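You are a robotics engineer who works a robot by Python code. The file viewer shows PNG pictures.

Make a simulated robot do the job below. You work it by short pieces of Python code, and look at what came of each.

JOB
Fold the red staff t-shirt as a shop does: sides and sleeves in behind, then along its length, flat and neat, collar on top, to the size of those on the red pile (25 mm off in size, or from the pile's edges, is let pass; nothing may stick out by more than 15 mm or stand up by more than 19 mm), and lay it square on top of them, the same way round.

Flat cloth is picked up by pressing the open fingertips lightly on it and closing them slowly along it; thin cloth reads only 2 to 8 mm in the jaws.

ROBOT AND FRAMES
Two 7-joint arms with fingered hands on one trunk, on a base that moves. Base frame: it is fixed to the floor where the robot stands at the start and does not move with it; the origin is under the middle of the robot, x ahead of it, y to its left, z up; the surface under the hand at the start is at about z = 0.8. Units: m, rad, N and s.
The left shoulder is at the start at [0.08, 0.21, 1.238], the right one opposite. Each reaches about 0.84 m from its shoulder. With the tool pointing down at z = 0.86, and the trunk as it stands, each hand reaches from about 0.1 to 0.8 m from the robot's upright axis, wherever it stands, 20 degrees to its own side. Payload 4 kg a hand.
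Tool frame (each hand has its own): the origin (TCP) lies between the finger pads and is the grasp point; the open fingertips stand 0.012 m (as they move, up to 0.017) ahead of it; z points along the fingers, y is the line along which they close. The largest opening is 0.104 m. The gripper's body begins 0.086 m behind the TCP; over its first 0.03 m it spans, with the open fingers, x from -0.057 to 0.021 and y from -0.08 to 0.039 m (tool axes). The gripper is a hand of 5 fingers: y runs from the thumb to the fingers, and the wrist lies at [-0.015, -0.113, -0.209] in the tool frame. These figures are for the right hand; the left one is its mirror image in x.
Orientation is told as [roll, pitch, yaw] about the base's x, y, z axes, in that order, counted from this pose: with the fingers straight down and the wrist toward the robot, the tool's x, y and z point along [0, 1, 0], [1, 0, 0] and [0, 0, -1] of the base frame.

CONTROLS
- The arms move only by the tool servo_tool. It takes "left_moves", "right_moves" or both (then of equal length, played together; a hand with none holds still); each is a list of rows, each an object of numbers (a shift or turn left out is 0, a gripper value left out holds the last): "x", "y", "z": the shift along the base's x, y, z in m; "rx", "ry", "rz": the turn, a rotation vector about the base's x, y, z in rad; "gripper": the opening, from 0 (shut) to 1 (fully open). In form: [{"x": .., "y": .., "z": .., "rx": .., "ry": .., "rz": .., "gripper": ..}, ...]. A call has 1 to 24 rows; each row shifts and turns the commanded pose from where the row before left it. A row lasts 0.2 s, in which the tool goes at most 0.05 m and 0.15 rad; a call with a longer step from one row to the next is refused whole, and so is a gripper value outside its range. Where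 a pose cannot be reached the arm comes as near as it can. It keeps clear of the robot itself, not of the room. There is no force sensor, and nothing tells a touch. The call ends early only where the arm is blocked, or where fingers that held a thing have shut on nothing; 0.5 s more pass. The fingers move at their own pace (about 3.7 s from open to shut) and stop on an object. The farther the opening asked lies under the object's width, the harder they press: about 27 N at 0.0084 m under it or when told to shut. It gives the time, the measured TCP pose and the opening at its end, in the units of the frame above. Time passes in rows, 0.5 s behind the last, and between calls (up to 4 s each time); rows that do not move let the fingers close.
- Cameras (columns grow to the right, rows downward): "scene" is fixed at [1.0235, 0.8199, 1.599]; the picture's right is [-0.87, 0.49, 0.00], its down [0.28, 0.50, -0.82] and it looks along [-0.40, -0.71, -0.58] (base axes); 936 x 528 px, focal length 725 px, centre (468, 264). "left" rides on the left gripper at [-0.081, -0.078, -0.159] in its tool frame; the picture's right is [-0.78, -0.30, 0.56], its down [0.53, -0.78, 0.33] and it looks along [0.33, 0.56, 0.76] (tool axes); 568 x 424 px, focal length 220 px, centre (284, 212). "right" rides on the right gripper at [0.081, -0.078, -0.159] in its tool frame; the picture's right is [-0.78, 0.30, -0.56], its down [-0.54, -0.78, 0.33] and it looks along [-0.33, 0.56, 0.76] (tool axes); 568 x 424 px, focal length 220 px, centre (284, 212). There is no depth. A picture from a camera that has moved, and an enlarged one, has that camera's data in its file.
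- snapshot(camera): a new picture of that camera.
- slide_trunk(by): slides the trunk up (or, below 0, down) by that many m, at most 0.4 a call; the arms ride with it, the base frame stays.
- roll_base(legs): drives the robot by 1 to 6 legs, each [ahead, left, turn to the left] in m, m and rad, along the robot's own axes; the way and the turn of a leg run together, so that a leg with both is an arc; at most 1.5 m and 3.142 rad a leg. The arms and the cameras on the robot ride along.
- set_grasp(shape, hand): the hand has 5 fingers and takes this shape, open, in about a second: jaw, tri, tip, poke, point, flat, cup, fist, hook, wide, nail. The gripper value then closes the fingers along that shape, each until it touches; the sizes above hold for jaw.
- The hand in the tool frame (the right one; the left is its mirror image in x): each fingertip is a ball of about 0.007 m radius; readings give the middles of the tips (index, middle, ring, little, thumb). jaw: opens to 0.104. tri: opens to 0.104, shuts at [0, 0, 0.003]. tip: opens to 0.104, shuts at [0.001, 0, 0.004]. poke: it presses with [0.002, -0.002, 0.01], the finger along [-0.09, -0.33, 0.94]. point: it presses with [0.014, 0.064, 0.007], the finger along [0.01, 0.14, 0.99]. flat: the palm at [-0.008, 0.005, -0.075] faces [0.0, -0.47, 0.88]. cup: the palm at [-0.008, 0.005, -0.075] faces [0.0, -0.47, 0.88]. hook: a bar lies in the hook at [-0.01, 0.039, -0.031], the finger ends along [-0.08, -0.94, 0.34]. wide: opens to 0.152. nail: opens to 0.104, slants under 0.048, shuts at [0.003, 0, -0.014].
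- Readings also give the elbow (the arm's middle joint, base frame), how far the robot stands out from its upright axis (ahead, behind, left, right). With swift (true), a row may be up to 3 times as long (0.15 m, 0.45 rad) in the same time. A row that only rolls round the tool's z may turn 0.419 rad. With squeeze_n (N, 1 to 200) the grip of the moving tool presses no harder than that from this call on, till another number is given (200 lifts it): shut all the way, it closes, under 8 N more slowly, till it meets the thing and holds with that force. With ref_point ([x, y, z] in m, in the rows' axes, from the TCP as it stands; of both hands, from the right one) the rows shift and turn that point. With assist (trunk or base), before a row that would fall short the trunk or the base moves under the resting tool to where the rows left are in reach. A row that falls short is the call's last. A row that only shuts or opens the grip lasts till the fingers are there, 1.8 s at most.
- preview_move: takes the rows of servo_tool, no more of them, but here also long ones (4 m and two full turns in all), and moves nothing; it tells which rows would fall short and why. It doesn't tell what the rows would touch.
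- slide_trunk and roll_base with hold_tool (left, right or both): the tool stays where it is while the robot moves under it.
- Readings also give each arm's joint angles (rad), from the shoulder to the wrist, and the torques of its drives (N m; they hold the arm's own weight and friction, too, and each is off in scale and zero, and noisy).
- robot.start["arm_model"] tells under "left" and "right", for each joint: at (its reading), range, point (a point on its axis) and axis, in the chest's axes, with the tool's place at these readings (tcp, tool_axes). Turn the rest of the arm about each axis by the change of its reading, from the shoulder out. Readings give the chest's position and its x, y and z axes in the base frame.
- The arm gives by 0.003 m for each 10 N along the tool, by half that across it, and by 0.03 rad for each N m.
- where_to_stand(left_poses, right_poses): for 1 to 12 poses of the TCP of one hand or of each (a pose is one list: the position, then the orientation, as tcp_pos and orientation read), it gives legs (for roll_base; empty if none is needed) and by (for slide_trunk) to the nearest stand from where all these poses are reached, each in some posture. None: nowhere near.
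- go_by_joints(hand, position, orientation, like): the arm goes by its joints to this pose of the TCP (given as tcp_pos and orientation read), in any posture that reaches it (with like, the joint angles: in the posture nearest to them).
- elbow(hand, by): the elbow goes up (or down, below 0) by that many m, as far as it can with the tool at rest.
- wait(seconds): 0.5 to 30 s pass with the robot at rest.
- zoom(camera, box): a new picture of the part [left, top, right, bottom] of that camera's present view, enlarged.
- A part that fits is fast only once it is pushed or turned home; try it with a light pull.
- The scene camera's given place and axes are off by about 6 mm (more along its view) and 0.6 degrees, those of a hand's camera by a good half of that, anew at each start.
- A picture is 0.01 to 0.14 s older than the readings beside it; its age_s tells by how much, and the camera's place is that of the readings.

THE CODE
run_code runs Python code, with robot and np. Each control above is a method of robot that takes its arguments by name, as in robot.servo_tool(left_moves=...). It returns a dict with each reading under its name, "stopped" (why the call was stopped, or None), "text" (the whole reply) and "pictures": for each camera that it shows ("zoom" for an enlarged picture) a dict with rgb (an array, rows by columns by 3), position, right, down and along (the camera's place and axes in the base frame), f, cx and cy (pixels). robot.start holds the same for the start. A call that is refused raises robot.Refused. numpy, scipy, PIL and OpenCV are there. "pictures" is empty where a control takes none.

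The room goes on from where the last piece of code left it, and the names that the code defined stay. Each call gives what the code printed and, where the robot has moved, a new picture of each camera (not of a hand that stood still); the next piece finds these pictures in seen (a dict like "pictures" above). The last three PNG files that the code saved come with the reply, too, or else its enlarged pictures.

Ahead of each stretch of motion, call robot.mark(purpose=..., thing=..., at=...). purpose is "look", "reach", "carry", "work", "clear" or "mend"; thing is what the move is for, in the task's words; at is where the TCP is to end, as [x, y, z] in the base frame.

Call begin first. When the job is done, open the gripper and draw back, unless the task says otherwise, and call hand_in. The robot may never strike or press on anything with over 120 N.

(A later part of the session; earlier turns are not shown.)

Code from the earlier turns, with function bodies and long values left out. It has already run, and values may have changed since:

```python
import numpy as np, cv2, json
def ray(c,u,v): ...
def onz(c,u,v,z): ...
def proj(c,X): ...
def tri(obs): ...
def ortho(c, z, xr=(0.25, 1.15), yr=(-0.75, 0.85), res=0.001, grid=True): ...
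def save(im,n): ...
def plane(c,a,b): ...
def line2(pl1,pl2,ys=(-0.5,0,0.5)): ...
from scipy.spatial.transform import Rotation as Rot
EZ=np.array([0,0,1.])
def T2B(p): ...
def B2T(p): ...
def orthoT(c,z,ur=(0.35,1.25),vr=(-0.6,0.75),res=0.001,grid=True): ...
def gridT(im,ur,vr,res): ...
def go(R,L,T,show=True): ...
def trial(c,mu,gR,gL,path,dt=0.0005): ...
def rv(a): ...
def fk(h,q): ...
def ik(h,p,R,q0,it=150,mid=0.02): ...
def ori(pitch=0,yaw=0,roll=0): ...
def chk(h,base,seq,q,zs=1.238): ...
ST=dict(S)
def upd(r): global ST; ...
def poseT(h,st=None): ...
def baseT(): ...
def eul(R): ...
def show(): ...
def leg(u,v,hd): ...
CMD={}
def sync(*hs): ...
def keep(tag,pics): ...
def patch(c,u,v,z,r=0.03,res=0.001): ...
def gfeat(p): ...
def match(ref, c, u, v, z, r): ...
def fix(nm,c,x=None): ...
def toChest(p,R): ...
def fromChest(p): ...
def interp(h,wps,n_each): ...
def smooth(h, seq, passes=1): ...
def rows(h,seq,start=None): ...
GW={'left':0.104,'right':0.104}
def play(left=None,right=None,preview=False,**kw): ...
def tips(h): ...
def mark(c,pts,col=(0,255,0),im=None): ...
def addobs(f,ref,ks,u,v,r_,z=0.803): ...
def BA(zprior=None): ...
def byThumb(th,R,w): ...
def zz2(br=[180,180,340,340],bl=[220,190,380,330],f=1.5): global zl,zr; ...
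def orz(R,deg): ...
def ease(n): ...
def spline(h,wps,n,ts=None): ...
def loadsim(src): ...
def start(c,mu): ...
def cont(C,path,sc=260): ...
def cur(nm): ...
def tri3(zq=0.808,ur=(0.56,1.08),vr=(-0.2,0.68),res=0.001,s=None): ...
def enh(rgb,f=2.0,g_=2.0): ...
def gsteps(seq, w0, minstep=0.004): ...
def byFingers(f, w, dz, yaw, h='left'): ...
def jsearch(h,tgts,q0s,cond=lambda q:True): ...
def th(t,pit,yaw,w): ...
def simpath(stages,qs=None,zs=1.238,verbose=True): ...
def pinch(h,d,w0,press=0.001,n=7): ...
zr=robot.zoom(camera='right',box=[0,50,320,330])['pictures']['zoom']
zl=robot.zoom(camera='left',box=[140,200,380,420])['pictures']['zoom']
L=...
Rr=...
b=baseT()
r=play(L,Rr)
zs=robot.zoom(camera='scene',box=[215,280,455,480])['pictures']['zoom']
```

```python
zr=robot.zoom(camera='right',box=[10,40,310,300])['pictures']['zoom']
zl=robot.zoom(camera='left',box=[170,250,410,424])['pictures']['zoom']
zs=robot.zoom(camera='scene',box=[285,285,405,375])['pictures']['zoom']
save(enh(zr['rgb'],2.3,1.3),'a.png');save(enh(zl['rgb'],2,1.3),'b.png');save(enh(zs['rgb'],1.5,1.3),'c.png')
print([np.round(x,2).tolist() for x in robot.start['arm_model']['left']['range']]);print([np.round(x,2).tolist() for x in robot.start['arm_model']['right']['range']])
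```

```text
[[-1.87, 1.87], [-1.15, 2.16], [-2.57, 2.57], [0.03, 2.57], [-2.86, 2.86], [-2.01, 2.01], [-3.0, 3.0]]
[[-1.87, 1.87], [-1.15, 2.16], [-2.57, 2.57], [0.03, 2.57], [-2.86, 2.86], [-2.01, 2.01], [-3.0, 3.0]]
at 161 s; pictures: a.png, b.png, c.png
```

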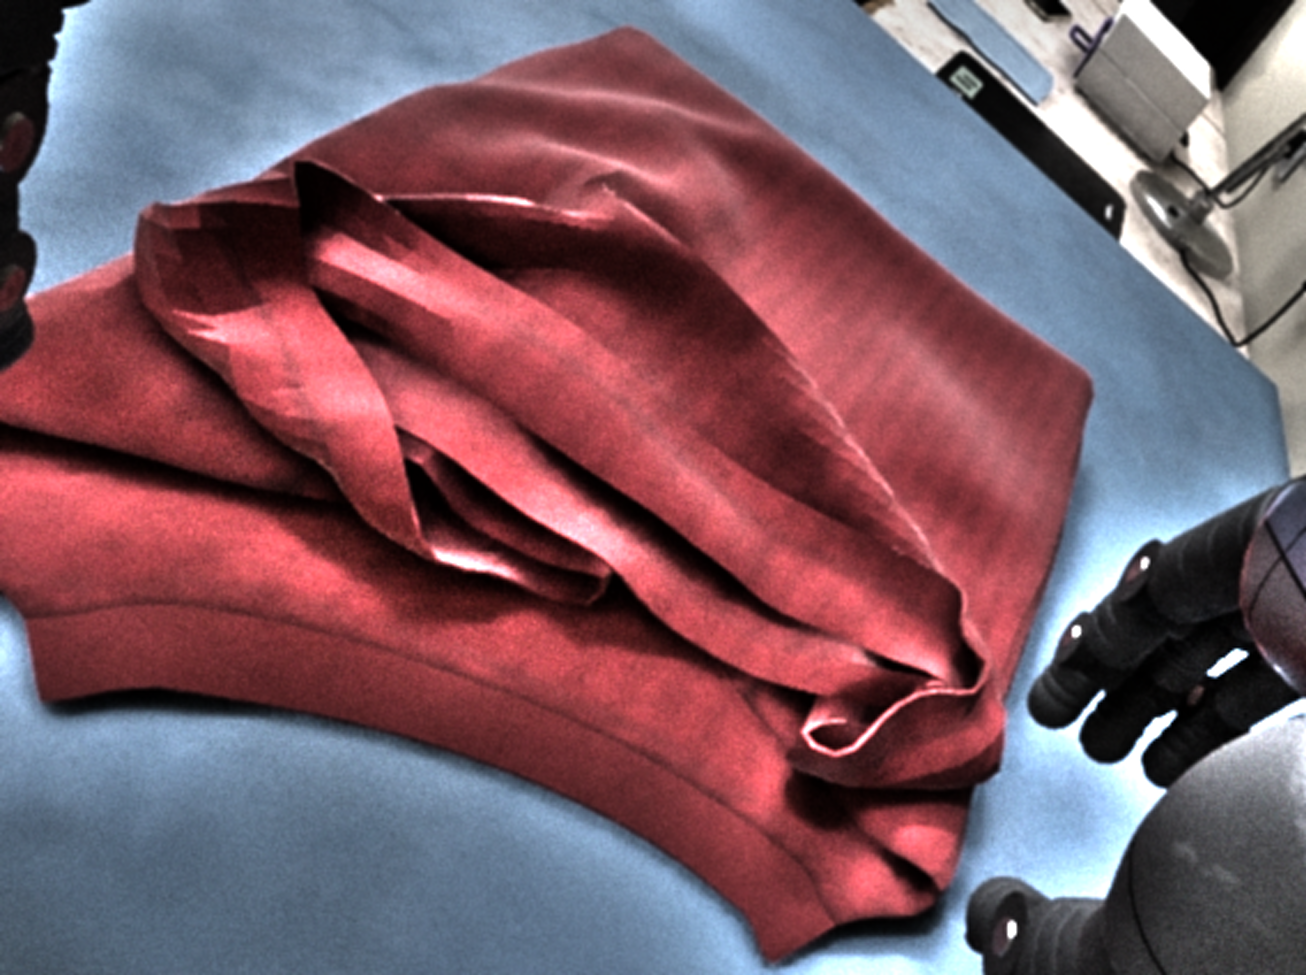

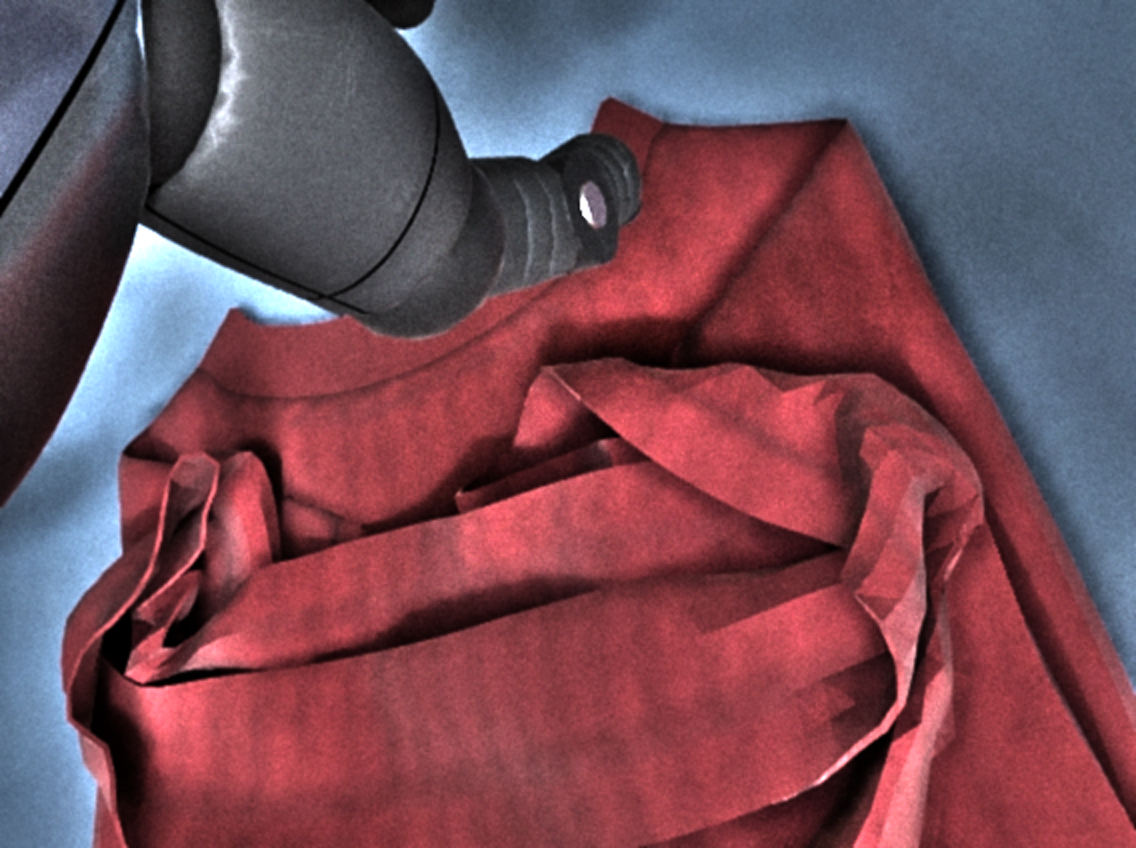

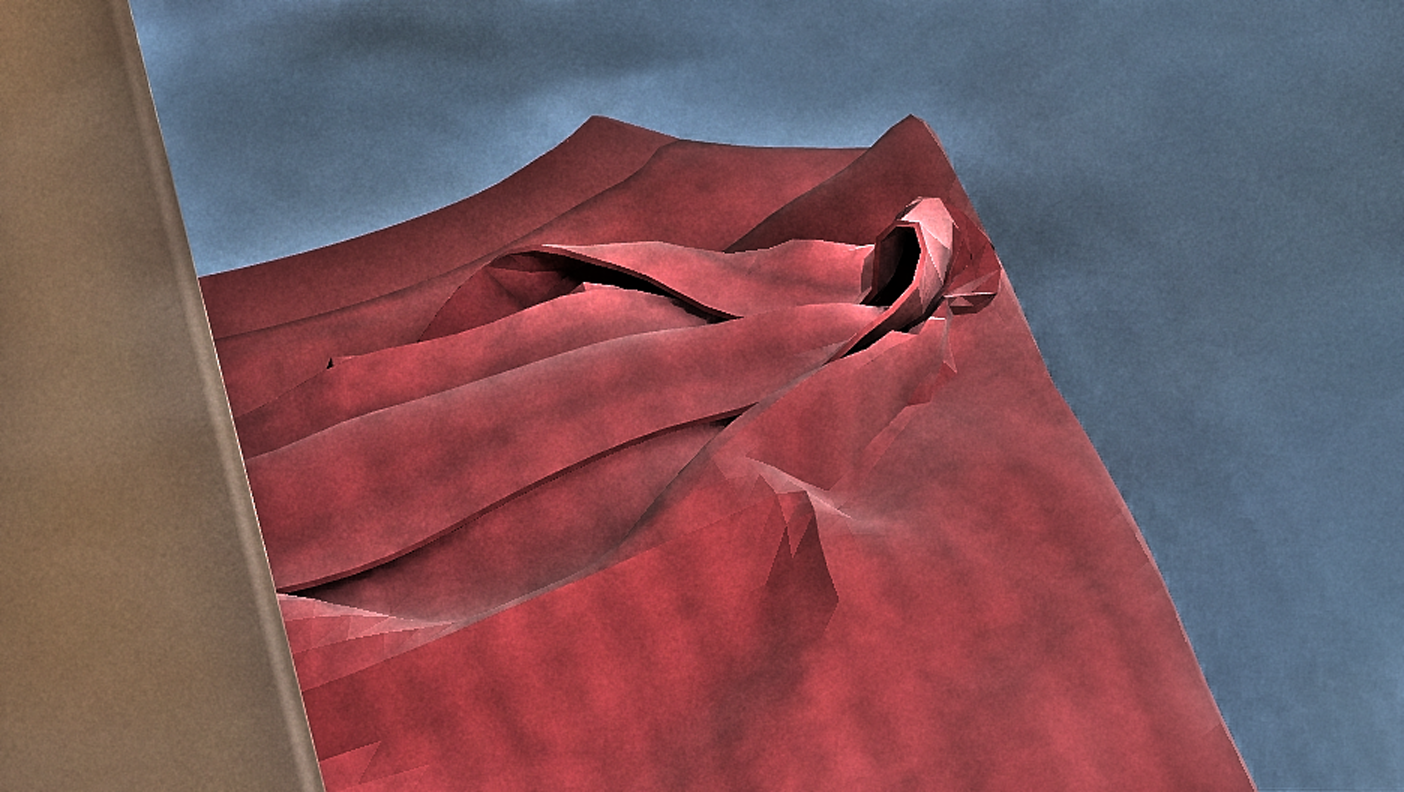

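```python
import io,contextlib
RNG=np.array(robot.start['arm_model']['left']['range'])
def solve(h,b,p,R,q0,zs=1.238,mid=0.03,it=40):
    Rb=rv(EZ*np.radians(b[2]));o=np.array([b[0],b[1],zs])+Rb@[0.0026,0.0015,0]
    q,e,pts=ik(h,Rb.T@(np.array(p)-o),Rb.T@R,q0,it=it,mid=mid);return q,e,pts@Rb.T+o
def seg(P,p): return np.concatenate([np.linspace(P[1],P[3],8),np.linspace(P[3],P[5],8),np.linspace(P[5],p,8)])
qL0=np.array([-0.5,0.5,-0.3,1.4,-0.5,-1.5,1.2]);qR0=np.array([0.3,0.9,-0.3,0.7,0.9,-1.2,-1.3])
pL=np.array([0.715,0.252,0.815]);pR=np.array([0.905,0.245,0.815])
for b in [(0.284,0.063,20.2),(0.29,0.063,32),(0.30,0.09,28),(0.31,0.10,35),(0.30,0.13,20),(0.30,0.06,40),(0.30,0.14,30)]:
  for yl,yr in [(70,80)]:
    ql,el,PL=solve('left',b,pL,ori(-10,yl),qL0);qr,er,PR=solve('right',b,pR,ori(-14,yr),qR0)
    print(b,'L',round(el,4),np.round(ql,2),np.round(PL[3],2),'R',round(er,4),np.round(qr,2),np.round(PR[3],2),'d %.3f'%np.linalg.norm(PR[5]-PR[1]),'apart %.3f'%np.linalg.norm(seg(PL,pL)[:,None]-seg(PR,pR)[None],axis=2).min())
print({k:v for k,v in ST.items() if 'stands' in k or 'out' in k or 'trunk' in k})
print(robot.start['arm_model']['left']['slides'])
print(robot.start['text'][:1500])
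```

```text
(0.284, 0.063, 20.2) L 0.0 [-0.78  0.46  0.26  1.33 -0.58 -1.67  1.33] [0.39 0.24 0.96] R 0.0 [-0.14  1.13 -0.41  0.23  0.71 -1.08 -0.92] [0.67 0.01 1.09] d 0.591 apart 0.143
(0.29, 0.063, 32) L 0.0 [-0.85  0.58  0.12  1.15 -0.53 -1.63  1.36] [0.39 0.24 0.98] R 0.0 [ 0.25  0.89 -0.59  0.74  0.72 -1.24 -0.75] [ 0.68 -0.02  1.04] d 0.545 apart 0.157
(0.3, 0.09, 28) L 0.0 [-0.89  0.52  0.15  1.23 -0.55 -1.69  1.41] [0.39 0.26 0.97] R 0.0 [ 0.23  0.87 -0.63  0.79  0.73 -1.26 -0.75] [ 0.68 -0.01  1.03] d 0.538 apart 0.156
(0.31, 0.1, 35) L 0.0 [-0.94  0.58  0.04  1.15 -0.49 -1.68  1.45] [0.39 0.27 0.98] R 0.0 [ 0.48  0.74 -0.68  1.03  0.7  -1.34 -0.72] [ 0.69 -0.01  1.01] d 0.502 apart 0.158
(0.3, 0.13, 20) L 0.0 [-0.93  0.48  0.22  1.3  -0.58 -1.75  1.49] [0.4  0.29 0.96] R 0.0 [ 0.12  0.91 -0.62  0.71  0.77 -1.24 -0.83] [0.67 0.   1.04] d 0.549 apart 0.145
(0.3, 0.06, 40) L 0.0 [-0.89  0.63  0.    1.06 -0.46 -1.61  1.38] [0.39 0.24 0.98] R 0.0 [ 0.49  0.76 -0.63  0.97  0.68 -1.31 -0.7 ] [ 0.69 -0.02  1.01] d 0.512 apart 0.162
(0.3, 0.14, 30) L 0.0 [-0.98  0.6   0.1   1.11 -0.53 -1.7   1.53] [0.4  0.29 0.98] R 0.0 [ 0.45  0.77 -0.7   0.98  0.75 -1.33 -0.79] [ 0.67 -0.    1.01] d 0.511 apart 0.147
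{'trunk travel left (down, up)': [-0.613, 0.227], 'stands out': [0.62, 0.27, 0.29, 0.56], "left joints allow a turn about the tool's z of": [0.698, -1.571], "right joints allow a turn about the tool's z of": [2.094, -0.698], 'right hand out of reach, approached as far as the arm can': 'row 1'}
[False, False, False, False, False, False, False]
clock: 0.0
left_tcp_pos: [0.4088, 0.2253, 1.0174]
left_orientation: [0.0, 0.002, 0.0]
left_grip_width: 0.1037
left_shape: jaw
left_fingertips: [[-0.0058, 0.0586, 0.0026], [0.011, 0.0584, 0.0037], [0.0279, 0.06, -0.0001], [0.0429, 0.0572, -0.0186], [0.0, -0.0591, 0.0022]]
left_joint angles: [1.19, 0.913, -1.278, 2.276, 0.696, -1.705, 0.679]
left_joint torques: [-0.73, 9.74, 5.01, 2.25, -0.71, 0.63, -0.04]
left_elbow: [0.149, 0.434, 1.05]
right_tcp_pos: [0.4765, -0.1279, 1.111]
right_orientation: [-0.002, 0.002, 0.0]
right_grip_width: 0.1037
right_shape: jaw
right_fingertips: [[0.0055, 0.0573, 0.0027], [-0.0106, 0.059, 0.0043], [-0.0287, 0.0583, -0.0001], [-0.0431, 0.0566, -0.0191], [0.0001, -0.0582, 0.0018]]
right_joint angles: [-1.049, 1.293, 1.004, 1.963, -1.045, -1.7, -0.637]
right_joint torques: [-0.85, 8.22, -3.82, 0.32, 0.39, 0.66, 0.07]
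right_elbow: [0.208, 0.046, 1.145]
trunk travel left (down, up): [-0.613, 0.227]
robot x, y, heading: [0.0003, 0.0005, -0.002]
stands out: [0.55, 0.27, 0.51, 0.3]
chest position: [0.0026, 0.0015, 1.2379]
chest axes: [[1.0, 0.0, -0.0021], [0.0, 1.0, -0.0012], [0.0021, 0.0012, 1.0]]
at 161 s; pictures: none, as the robot has not moved
```

```python
b0=np.array(baseT());b1=(0.29,0.063,33)
def ride(pose,ba,bb):
    Rr_=rv(EZ*np.radians(bb[2]-ba[2]));p,R=pose
    return (Rr_@(np.array(p)-[ba[0],ba[1],0])+[bb[0],bb[1],0],Rr_@R)
Lr=ride(poseT('left'),b0,b1);Rr=ride(poseT('right'),b0,b1);print(Lr[0],Rr[0])
b2=(0.08,0.02,16)
Lu=((0.69,0.30,1.08),ori(15,45));Ru=((0.862,0.22,1.08),ori(45,58))
Lb=ride(Lu,b1,b2);Rb_=ride(Ru,b1,b2)
b3=(0.07,-0.08,-20)
Lc=((0.70,-0.255,1.22),ori(60,-25));Rc=((0.70,-0.445,1.22),ori(60,-12))
q=simpath([(b1,Lr,Rr),
 (b1,((0.70,0.11,0.92),ori(0,-20)),((0.925,0.14,0.905),ori(8,92))),
 (b1,((0.70,0.19,0.91),ori(0,35)),((0.915,0.2,0.9),ori(0,85))),
 (b1,((0.715,0.262,0.86),ori(-7,70)),((0.905,0.255,0.86),ori(-7,80))),
 (b1,((0.715,0.252,0.815),ori(-15,70)),((0.905,0.245,0.815),ori(-15,80))),
 (b1,((0.71,0.265,0.93),ori(0,62)),((0.895,0.235,0.93),ori(15,72))),
 (b1,Lu,Ru),(b2,Lb,Rb_),
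 (b2,ride(Lc,b3,b2),ride(Rc,b3,b2)),(b3,Lc,Rc),
 (b3,((0.80,-0.255,1.19),ori(68,-25)),((0.80,-0.445,1.19),ori(68,-12))),
 (b3,((0.64,-0.255,1.02),ori(68,-25)),((0.64,-0.445,1.02),ori(68,-12))),
 (b3,((0.485,-0.255,0.86),ori(75,-25)),((0.485,-0.445,0.86),ori(75,-12))),
 (b3,((0.43,-0.235,0.86),ori(75,-25)),((0.43,-0.435,0.86),ori(75,-12))),
 ])
```

```text
[0.73698614 0.03426173 0.8995    ] [0.94269353 0.07977042 0.8992    ]
l [0.74 0.03 0.9 ] e 0.000 [-0.46  1.01 -0.96  0.95  1.2  -1.17 -0.77] elb [0.49 0.33 1.07] wr [0.72 0.15 1.11] d 0.515
r [0.94 0.08 0.9 ] e 0.000 [ 0.79  0.91 -0.52  0.79  1.3  -1.62 -1.55] elb [ 0.69 -0.13  1.04] wr [ 0.98 -0.08  1.07] d 0.539
   arms apart 0.205
l [0.7  0.11 0.92] e 0.000 [-0.2   0.74 -1.06  1.59  0.4  -1.34  0.44] elb [0.42 0.37 1.01] wr [0.6  0.16 1.13] d 0.391
r [0.92 0.14 0.9 ] e 0.000 [ 0.81  0.87 -0.78  1.05  1.29 -1.41 -1.18] elb [ 0.68 -0.13  1.03] wr [ 0.94 -0.    1.1 ] d 0.499
   arms apart 0.227
l [0.7  0.19 0.91] e 0.000 [-0.44  0.61 -0.75  1.54 -0.19 -1.75  1.13] elb [0.4  0.32 0.98] wr [0.6  0.14 1.12] d 0.402
r [0.92 0.2  0.9 ] e 0.000 [ 0.68  0.92 -0.9   1.09  1.15 -1.28 -0.84] elb [ 0.7  -0.11  1.05] wr [0.92 0.09 1.11] d 0.492
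   arms apart 0.215
l [0.72 0.26 0.86] e 0.000 [-0.73  0.61 -0.11  1.23 -0.47 -1.76  1.36] elb [0.4  0.26 0.98] wr [0.67 0.19 1.08] d 0.467
r [0.9  0.26 0.86] e 0.000 [ 0.46  0.94 -0.92  0.93  1.   -1.19 -0.64] elb [ 0.71 -0.06  1.05] wr [0.9  0.17 1.08] d 0.518
   arms apart 0.189
l [0.72 0.25 0.82] e 0.000 [-0.92  0.61  0.29  1.13 -0.53 -1.61  1.27] elb [0.39 0.23 0.98] wr [0.68 0.21 1.05] d 0.486
r [0.9  0.24 0.82] e 0.000 [ 0.36  0.95 -0.89  0.75  0.92 -1.19 -0.67] elb [ 0.71 -0.03  1.05] wr [0.91 0.19 1.05] d 0.543
   arms apart 0.180
l [0.71 0.26 0.93] e 0.000 [-1.11  0.65  0.4   1.43 -0.86 -1.72  0.99] elb [0.38 0.19 0.99] wr [0.64 0.17 1.14] d 0.427
r [0.9  0.24 0.93] e 0.000 [ 0.71  0.68 -0.78  1.39  0.98 -1.12 -0.63] elb [ 0.64 -0.11  0.99] wr [0.86 0.07 1.1 ] d 0.435
   arms apart 0.187
l [0.69 0.3  1.08] e 0.000 [-1.22  0.76  0.48  1.83 -1.02 -1.66  0.39] elb [0.39 0.16 1.01] wr [0.56 0.19 1.25] d 0.333
r [0.86 0.22 1.08] e 0.000 [ 0.74  0.35 -0.55  1.93  0.88 -0.93 -0.51] elb [ 0.56 -0.09  0.95] wr [0.75 0.02 1.15] d 0.309
   arms apart 0.190
l [0.53 0.13 1.08] e 0.000 [-1.27  0.78  0.55  1.83 -1.06 -1.62  0.36] elb [0.2  0.07 1.01] wr [0.38 0.07 1.25] d 0.333
r [0.67 0.   1.08] e 0.000 [ 0.64  0.33 -0.43  1.93  0.88 -0.95 -0.54] elb [ 0.29 -0.2   0.95] wr [ 0.51 -0.16  1.15] d 0.309
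   arms apart 0.190
l [0.69 0.25 1.22] e 0.000 [-0.63  0.7   0.36  1.73 -0.35 -0.68  0.01] elb [0.27 0.18 1.  ] wr [0.46 0.22 1.23] d 0.358
r [0.8  0.1  1.22] e 0.000 [ 0.1   0.79 -0.27  1.53  0.04 -0.61  0.16] elb [ 0.41 -0.13  1.01] wr [ 0.59 -0.02  1.23] d 0.405
   arms apart 0.188
l [ 0.7  -0.26  1.22] e 0.000 [-0.56  0.69  0.27  1.73 -0.37 -0.7   0.08] elb [ 0.32 -0.05  0.99] wr [ 0.49 -0.14  1.23] d 0.358
r [ 0.7  -0.44  1.22] e 0.000 [ 0.09  0.79 -0.26  1.53  0.04 -0.61  0.15] elb [ 0.25 -0.4   1.01] wr [ 0.46 -0.41  1.23] d 0.405
   arms apart 0.188
l [ 0.8  -0.26  1.19] e 0.000 [-0.34  0.74  0.21  1.33 -0.23 -0.23  0.07] elb [ 0.36 -0.03  1.  ] wr [ 0.59 -0.14  1.16] d 0.447
r [ 0.8  -0.44  1.19] e 0.000 [-0.11  0.93 -0.06  0.99 -0.19 -0.09  0.24] elb [ 0.29 -0.36  1.04] wr [ 0.57 -0.41  1.16] d 0.509
   arms apart 0.188
l [ 0.64 -0.26  1.02] e 0.000 [-1.56  0.43  1.46  1.55 -0.4   0.23 -0.03] elb [ 0.16 -0.02  0.97] wr [ 0.43 -0.14  0.99] d 0.400
r [ 0.64 -0.44  1.02] e 0.000 [ 0.19  0.25 -0.28  1.43 -0.2   0.16  0.27] elb [ 0.12 -0.34  0.94] wr [ 0.41 -0.41  0.99] d 0.426
   arms apart 0.188
l [ 0.48 -0.26  0.86] e 0.026 [-1.81  0.73  2.33  1.06 -0.88  1.25  0.02] elb [ 0.09 -0.08  1.02] wr [ 0.28 -0.14  0.8 ] d 0.497
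r [ 0.48 -0.44  0.86] e 0.000 [ 0.38 -0.12 -0.16  1.15 -0.42  0.99  0.36] elb [ 0.03 -0.27  0.94] wr [ 0.26 -0.41  0.8 ] d 0.482
   arms apart 0.188
l [ 0.43 -0.24  0.86] e 0.020 [-1.85  0.86  2.55  1.14 -1.03  1.42  0.08] elb [ 0.07 -0.1   1.05] wr [ 0.24 -0.13  0.81] d 0.484
r [ 0.43 -0.44  0.86] e 0.000 [ 0.28 -0.28  0.02  1.26 -0.46  1.06  0.41] elb [-0.01 -0.25  0.95] wr [ 0.2 -0.4  0.8] d 0.462
   arms apart 0.175
at 161 s; pictures: none, as the robot has not moved
```

```python
robot.mark(purpose='reach',thing='red staff t-shirt: the fold end',at=T2B([0.905,0.255,0.86]).round(3).tolist())
r=upd(robot.roll_base(legs=[leg(*b1)]));sync();show()
GW['left']=GW['right']=0.036
L=spline('left',[((0.705,0.11,0.915),ori(0,-25),0.036),((0.70,0.20,0.905),ori(-2,30),0.04),((0.715,0.264,0.865),ori(-7,70),0.04)],24,ts=[1,2,3])
Rr=spline('right',[((0.93,0.14,0.90),ori(8,93),0.036),((0.915,0.21,0.89),ori(0,86),0.04),((0.905,0.257,0.865),ori(-7,80),0.04)],24,ts=[1,2,3])
L=gsteps(L,0.036);Rr=gsteps(Rr,0.036)
print(max(Rot.from_matrix(b[1]@a[1].T).magnitude() for a,b in zip(L,L[1:])))
_=play(L,Rr,preview=True)
```

```text
t 162.5 base [ 0.292  0.064 33.163] chest z 1.2383
left [0.7374 0.0356 0.8997] z-axis [-0.001  0.005 -1.   ] y-axis [ 0.259 -0.966 -0.005] w 0.0355 elb [0.51 0.37 1.13] q [-0.354, 1.215, -1.442, 0.983, 1.599, -0.951, -0.7]
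right [0.9431 0.0818 0.8995] z-axis [-0.042  0.242 -0.969] y-axis [-0.165  0.955  0.245] w 0.0352 elb [ 0.69 -0.06  1.03] q [0.555, 0.85, 0.086, 0.827, 0.834, -1.801, -1.627]
0.1540616339082374
every row is in reach
left fingertips at the last pose, as now bent (base frame): [[0.766, 0.16, 0.858], [0.751, 0.168, 0.858], [0.736, 0.177, 0.862], [0.725, 0.188, 0.874], [0.736, 0.119, 0.865]]
right fingertips at the last pose, as now bent (base frame): [[0.937, 0.129, 0.858], [0.953, 0.123, 0.858], [0.97, 0.119, 0.862], [0.984, 0.117, 0.874], [0.926, 0.079, 0.865]]
at 163 s; pictures: scene, right, left
```

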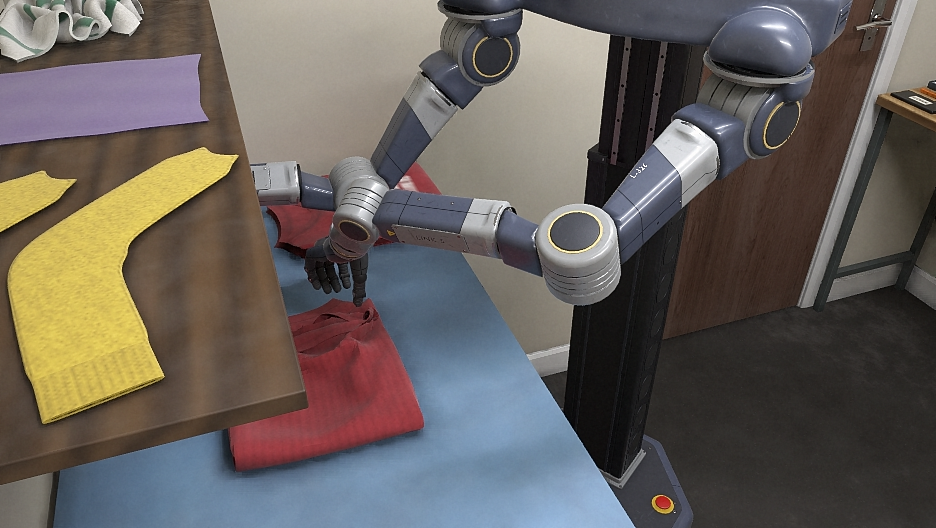

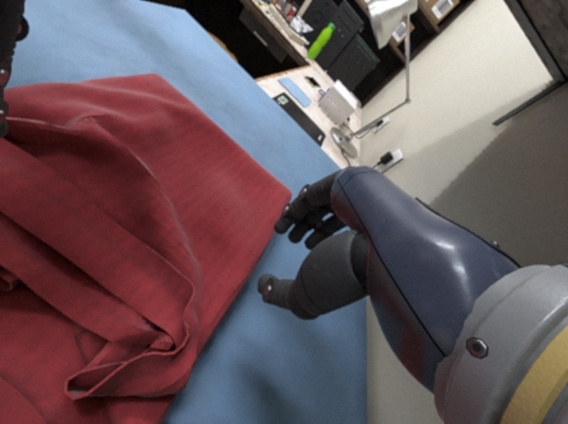

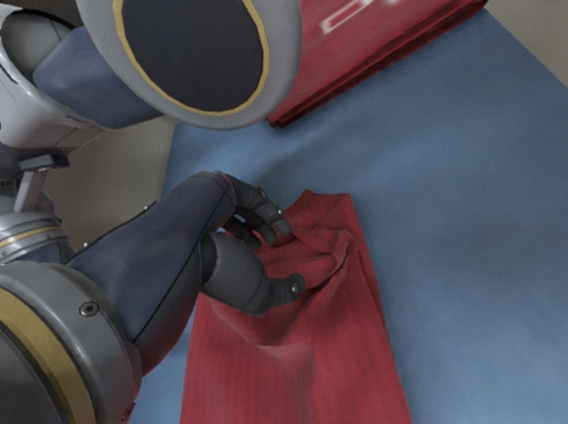

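```python
zr=robot.zoom(camera='right',box=[0,70,330,424])['pictures']['zoom'];save(enh(zr['rgb'],2,1.3),'a.png');keep('turned',{'right':cur('right'),'left':cur('left')})
L=spline('left',[((0.705,0.11,0.915),ori(0,-27),0.036),((0.70,0.20,0.905),ori(-2,22),0.04),((0.715,0.264,0.865),ori(-7,70),0.04)],24,ts=[1,2,3])
L=gsteps(L,0.036)
print(max(Rot.from_matrix(b[1]@a[1].T).magnitude() for a,b in zip(L,L[1:])))
r=play(L,Rr,preview=True)
if 'fall short' not in r['text']:
    r=play(L,Rr);keep('prepinch',r['pictures']);show()
    tri3(0.812,(0.6,1.05),(-0.05,0.4),0.001,r['pictures']['scene'])
```

```text
0.13727848681447014
every row is in reach
left fingertips at the last pose, as now bent (base frame): [[0.766, 0.16, 0.858], [0.751, 0.168, 0.858], [0.736, 0.177, 0.862], [0.725, 0.188, 0.874], [0.736, 0.119, 0.865]]
right fingertips at the last pose, as now bent (base frame): [[0.937, 0.129, 0.858], [0.953, 0.123, 0.858], [0.97, 0.119, 0.862], [0.984, 0.117, 0.874], [0.926, 0.079, 0.865]]
left err mm [-0.2 -0.6  0.6] deg 0.2 w 0.0393
right err mm [-0.4  0.   0.1] deg 0.4 w 0.0388
t 168.3 base [ 0.292  0.064 33.163] chest z 1.2388
left [0.7148 0.2634 0.8656] z-axis [-0.043 -0.111 -0.993] y-axis [ 0.34   0.933 -0.119] w 0.0393 elb [0.47 0.41 1.08] q [-0.148, 1.018, -1.377, 1.264, 0.501, -1.782, 1.951]
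right [0.9046 0.257  0.8651] z-axis [-0.018 -0.12  -0.993] y-axis [ 0.167  0.978 -0.122] w 0.0388 elb [0.65 0.02 1.01] q [0.113, 0.784, -0.082, 0.981, 0.454, -1.414, -0.864]
Traceback (most recent call last):
  File "code85", line 8, in <module>
    tri3(0.812,(0.6,1.05),(-0.05,0.4),0.001,r['pictures']['scene'])
                                            ~~~~~~~~~~~~~^^^^^^^^^
KeyError: 'scene'
at 168 s; pictures: scene, right, left, a.png
```

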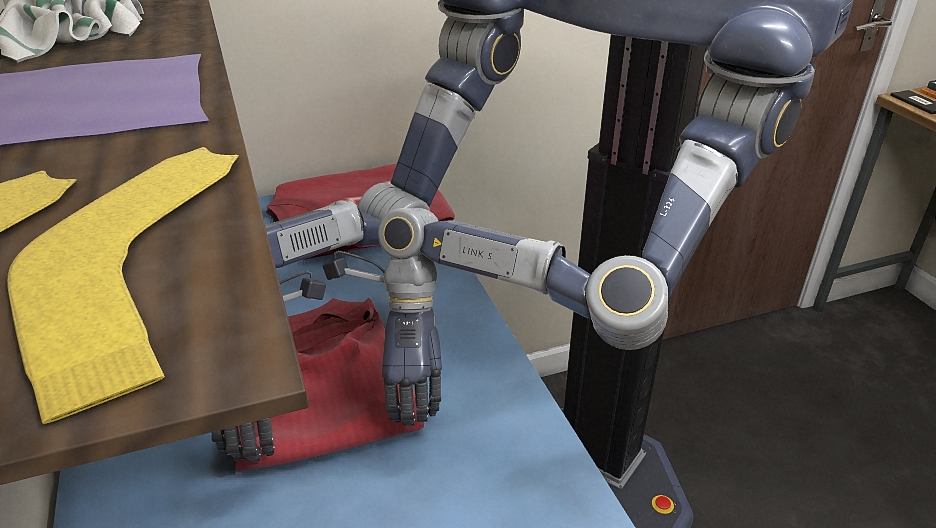

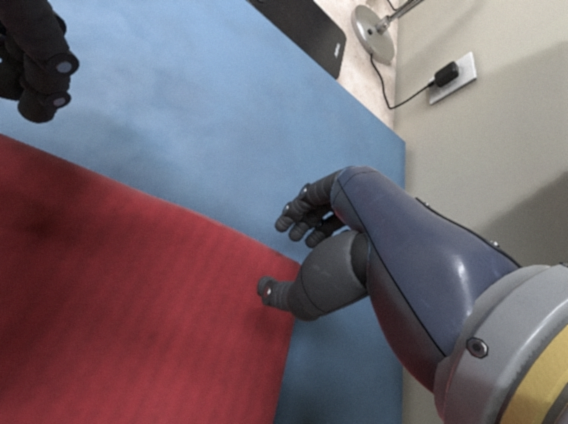

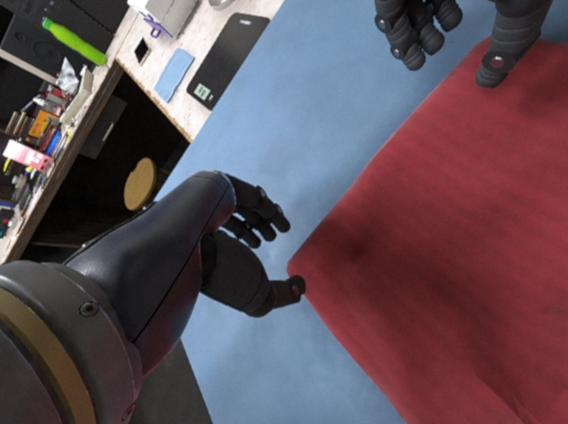

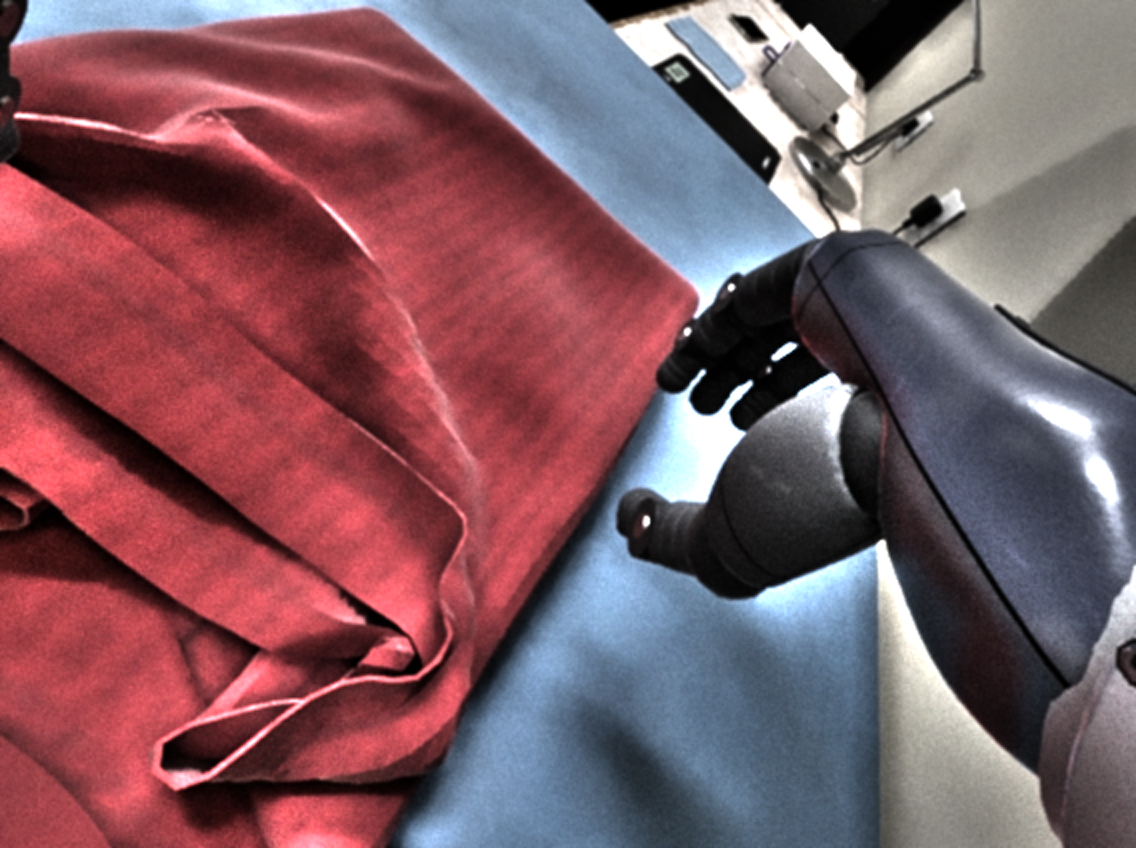

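```python
P={n:cur(n) for n in ('left','right','scene')};keep('prepinch',P)
C={n:fix(n,P[n]) for n in P}
def campos(h,p,R): return np.array(p)+R@np.array([-0.081 if h=='left' else 0.081,-0.078,-0.159])
cl,cr=campos('left',*poseT('left')),campos('right',*poseT('right'));print(cl,cr,np.linalg.norm(cl-cr))
tri3(0.818,(0.62,1.02),(0.0,0.35),0.0007,P['scene'])
zs=robot.zoom(camera='scene',box=[280,230,400,320])['pictures']['zoom'];save(zs['rgb'],'a.png')
zs=robot.zoom(camera='scene',box=[205,380,455,490])['pictures']['zoom'];save(enh(zs['rgb'],1.5,1.2),'b.png')
print(tips('left').round(3),tips('right').round(3))
```

```text
[0.7713576  0.1804642  1.03249365] [0.8146551  0.21343845 1.03224949] 0.054424568332719137
[[0.729 0.287 0.859]
 [0.713 0.291 0.859]
 [0.699 0.299 0.863]
 [0.687 0.307 0.874]
 [0.705 0.237 0.866]] [[0.903 0.283 0.858]
 [0.919 0.281 0.858]
 [0.937 0.28  0.862]
 [0.951 0.28  0.873]
 [0.9   0.229 0.865]]
at 168 s; pictures: o.png, a.png, b.png
```

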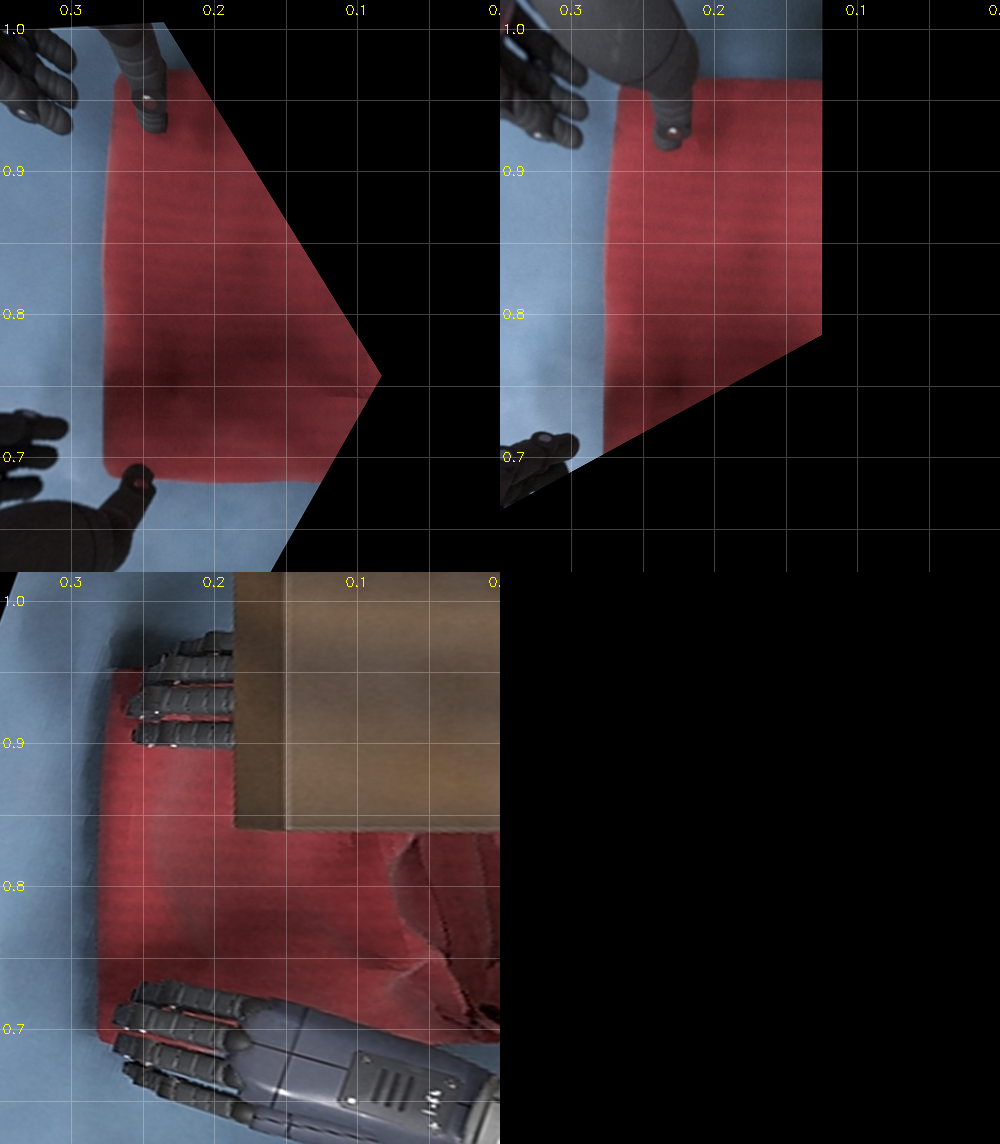

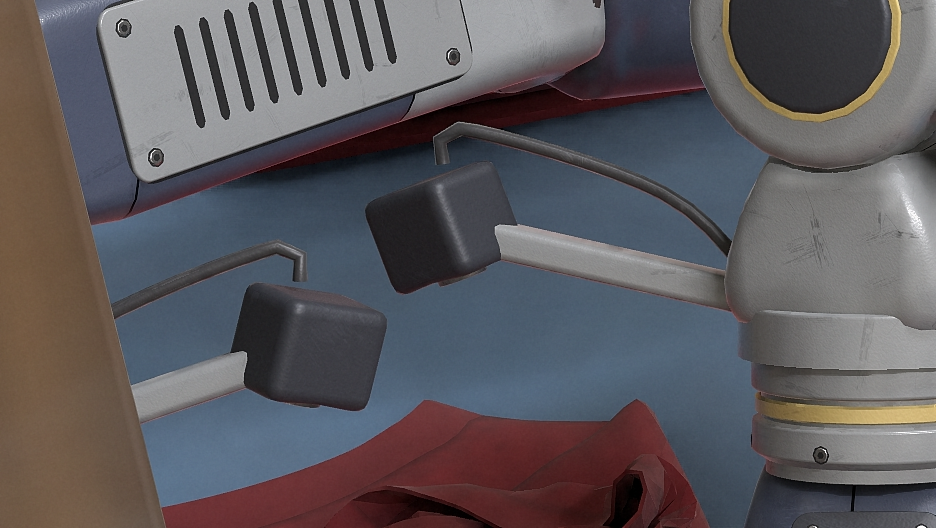

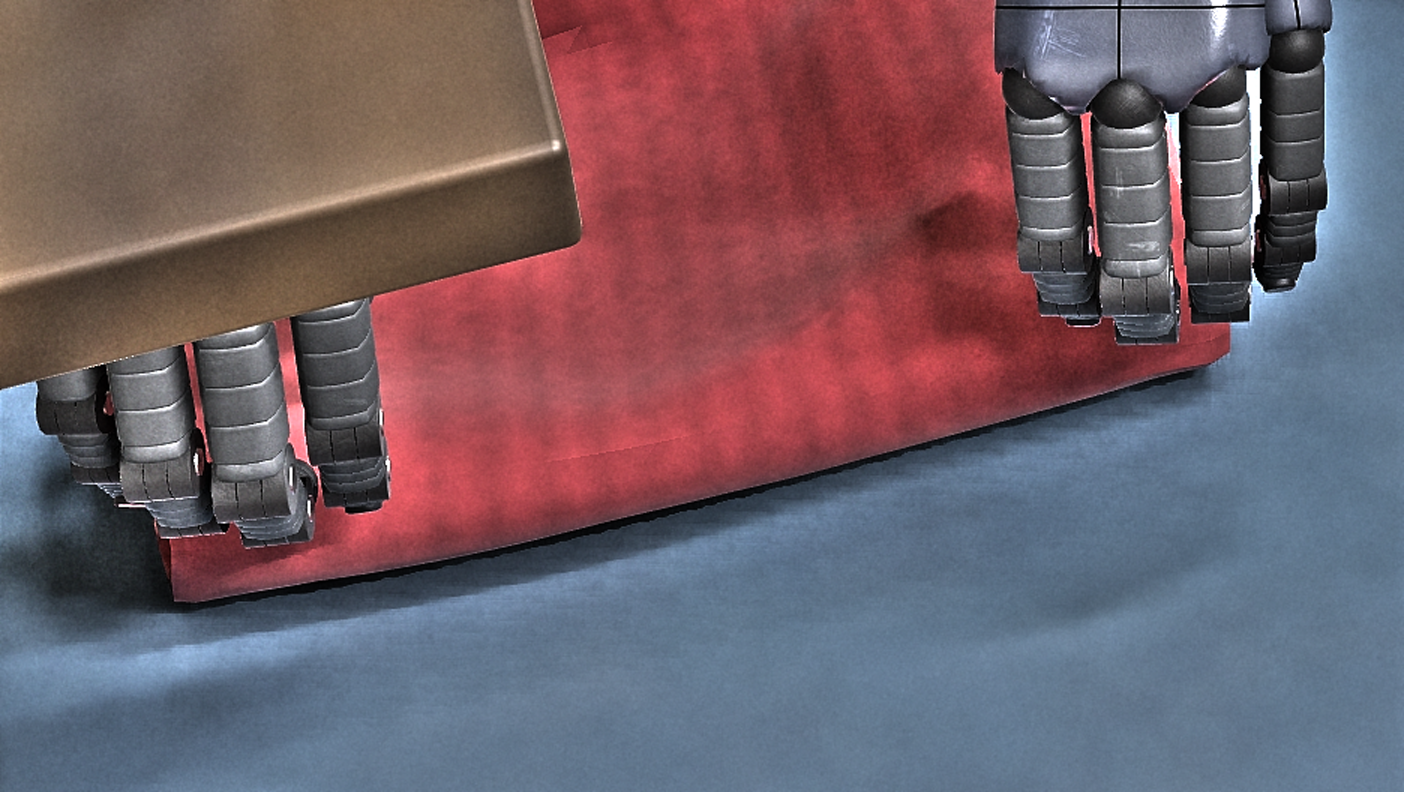

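```python
TL=np.array([0.712,0.244,0.8155]);TR=np.array([0.899,0.239,0.8155]);YL,YR=68,76
pl,pr=th(TL,-7.5,YL,0.04),th(TR,-7.5,YR,0.04);print(pl[0],pr[0])
L=spline('left',[(pl[0]+[0,0,0.028],pl[1],0.04),pl],7,ts=[1,2.2]);Rr=spline('right',[(pr[0]+[0,0,0.028],pr[1],0.04),pr],7,ts=[1,2.2])
def camd(L,Rr): return np.round([np.linalg.norm(campos('left',a[0],a[1])-campos('right',b[0],b[1])) for a,b in zip(L,Rr)],3)
print(camd(L,Rr))
r=play(L,Rr,preview=True)
if 'fall short' not in r['text']:
    robot.mark(purpose='reach',thing='red staff t-shirt: the fold end',at=T2B(pr[0]).round(3).tolist())
    r=play(L,Rr);show();print(tips('left').round(4),tips('right').round(4))
    zs=robot.zoom(camera='scene',box=[205,380,455,490])['pictures']['zoom'];save(enh(zs['rgb'],1.5,1.2),'b.png')
    zz2([200,180,360,340],[210,180,370,340])
```

```text
[0.72220387 0.26925547 0.81554499] [0.90558969 0.26542979 0.81554499]
[0.054 0.055 0.057 0.057 0.057 0.057 0.057]
every row is in reach
left fingertips at the last pose, as now bent (base frame): [[0.775, 0.165, 0.808], [0.761, 0.174, 0.808], [0.746, 0.183, 0.812], [0.737, 0.194, 0.824], [0.742, 0.122, 0.817]]
right fingertips at the last pose, as now bent (base frame): [[0.942, 0.139, 0.808], [0.957, 0.132, 0.808], [0.974, 0.126, 0.812], [0.987, 0.123, 0.824], [0.926, 0.086, 0.816]]
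left err mm [ 0.2 -0.5  1.2] deg 0.2 w 0.0397
right err mm [-0.   0.4  1.2] deg 0.4 w 0.0391
t 170.3 base [ 0.292  0.064 33.163] chest z 1.2377
left [0.7224 0.2687 0.8167] z-axis [-0.051 -0.12  -0.991] y-axis [ 0.37   0.92  -0.131] w 0.0397 elb [0.46 0.4  1.06] q [-0.152, 0.967, -1.422, 1.152, 0.475, -1.628, 1.923]
right [0.9055 0.2658 0.8167] z-axis [-0.027 -0.13  -0.991] y-axis [ 0.237  0.963 -0.133] w 0.0391 elb [0.64 0.02 1.01] q [0.086, 0.756, -0.082, 0.869, 0.422, -1.255, -0.827]
[[0.7373 0.2915 0.8093]
 [0.7217 0.2966 0.8095]
 [0.7074 0.3044 0.8136]
 [0.6957 0.3133 0.8242]
 [0.7118 0.2425 0.817 ]] [[0.906  0.2918 0.809 ]
 [0.9222 0.2889 0.8091]
 [0.9392 0.2865 0.8133]
 [0.9535 0.2854 0.8247]
 [0.8986 0.2383 0.8173]]
at 170 s; pictures: scene, right, left, b.png, z1.png
```

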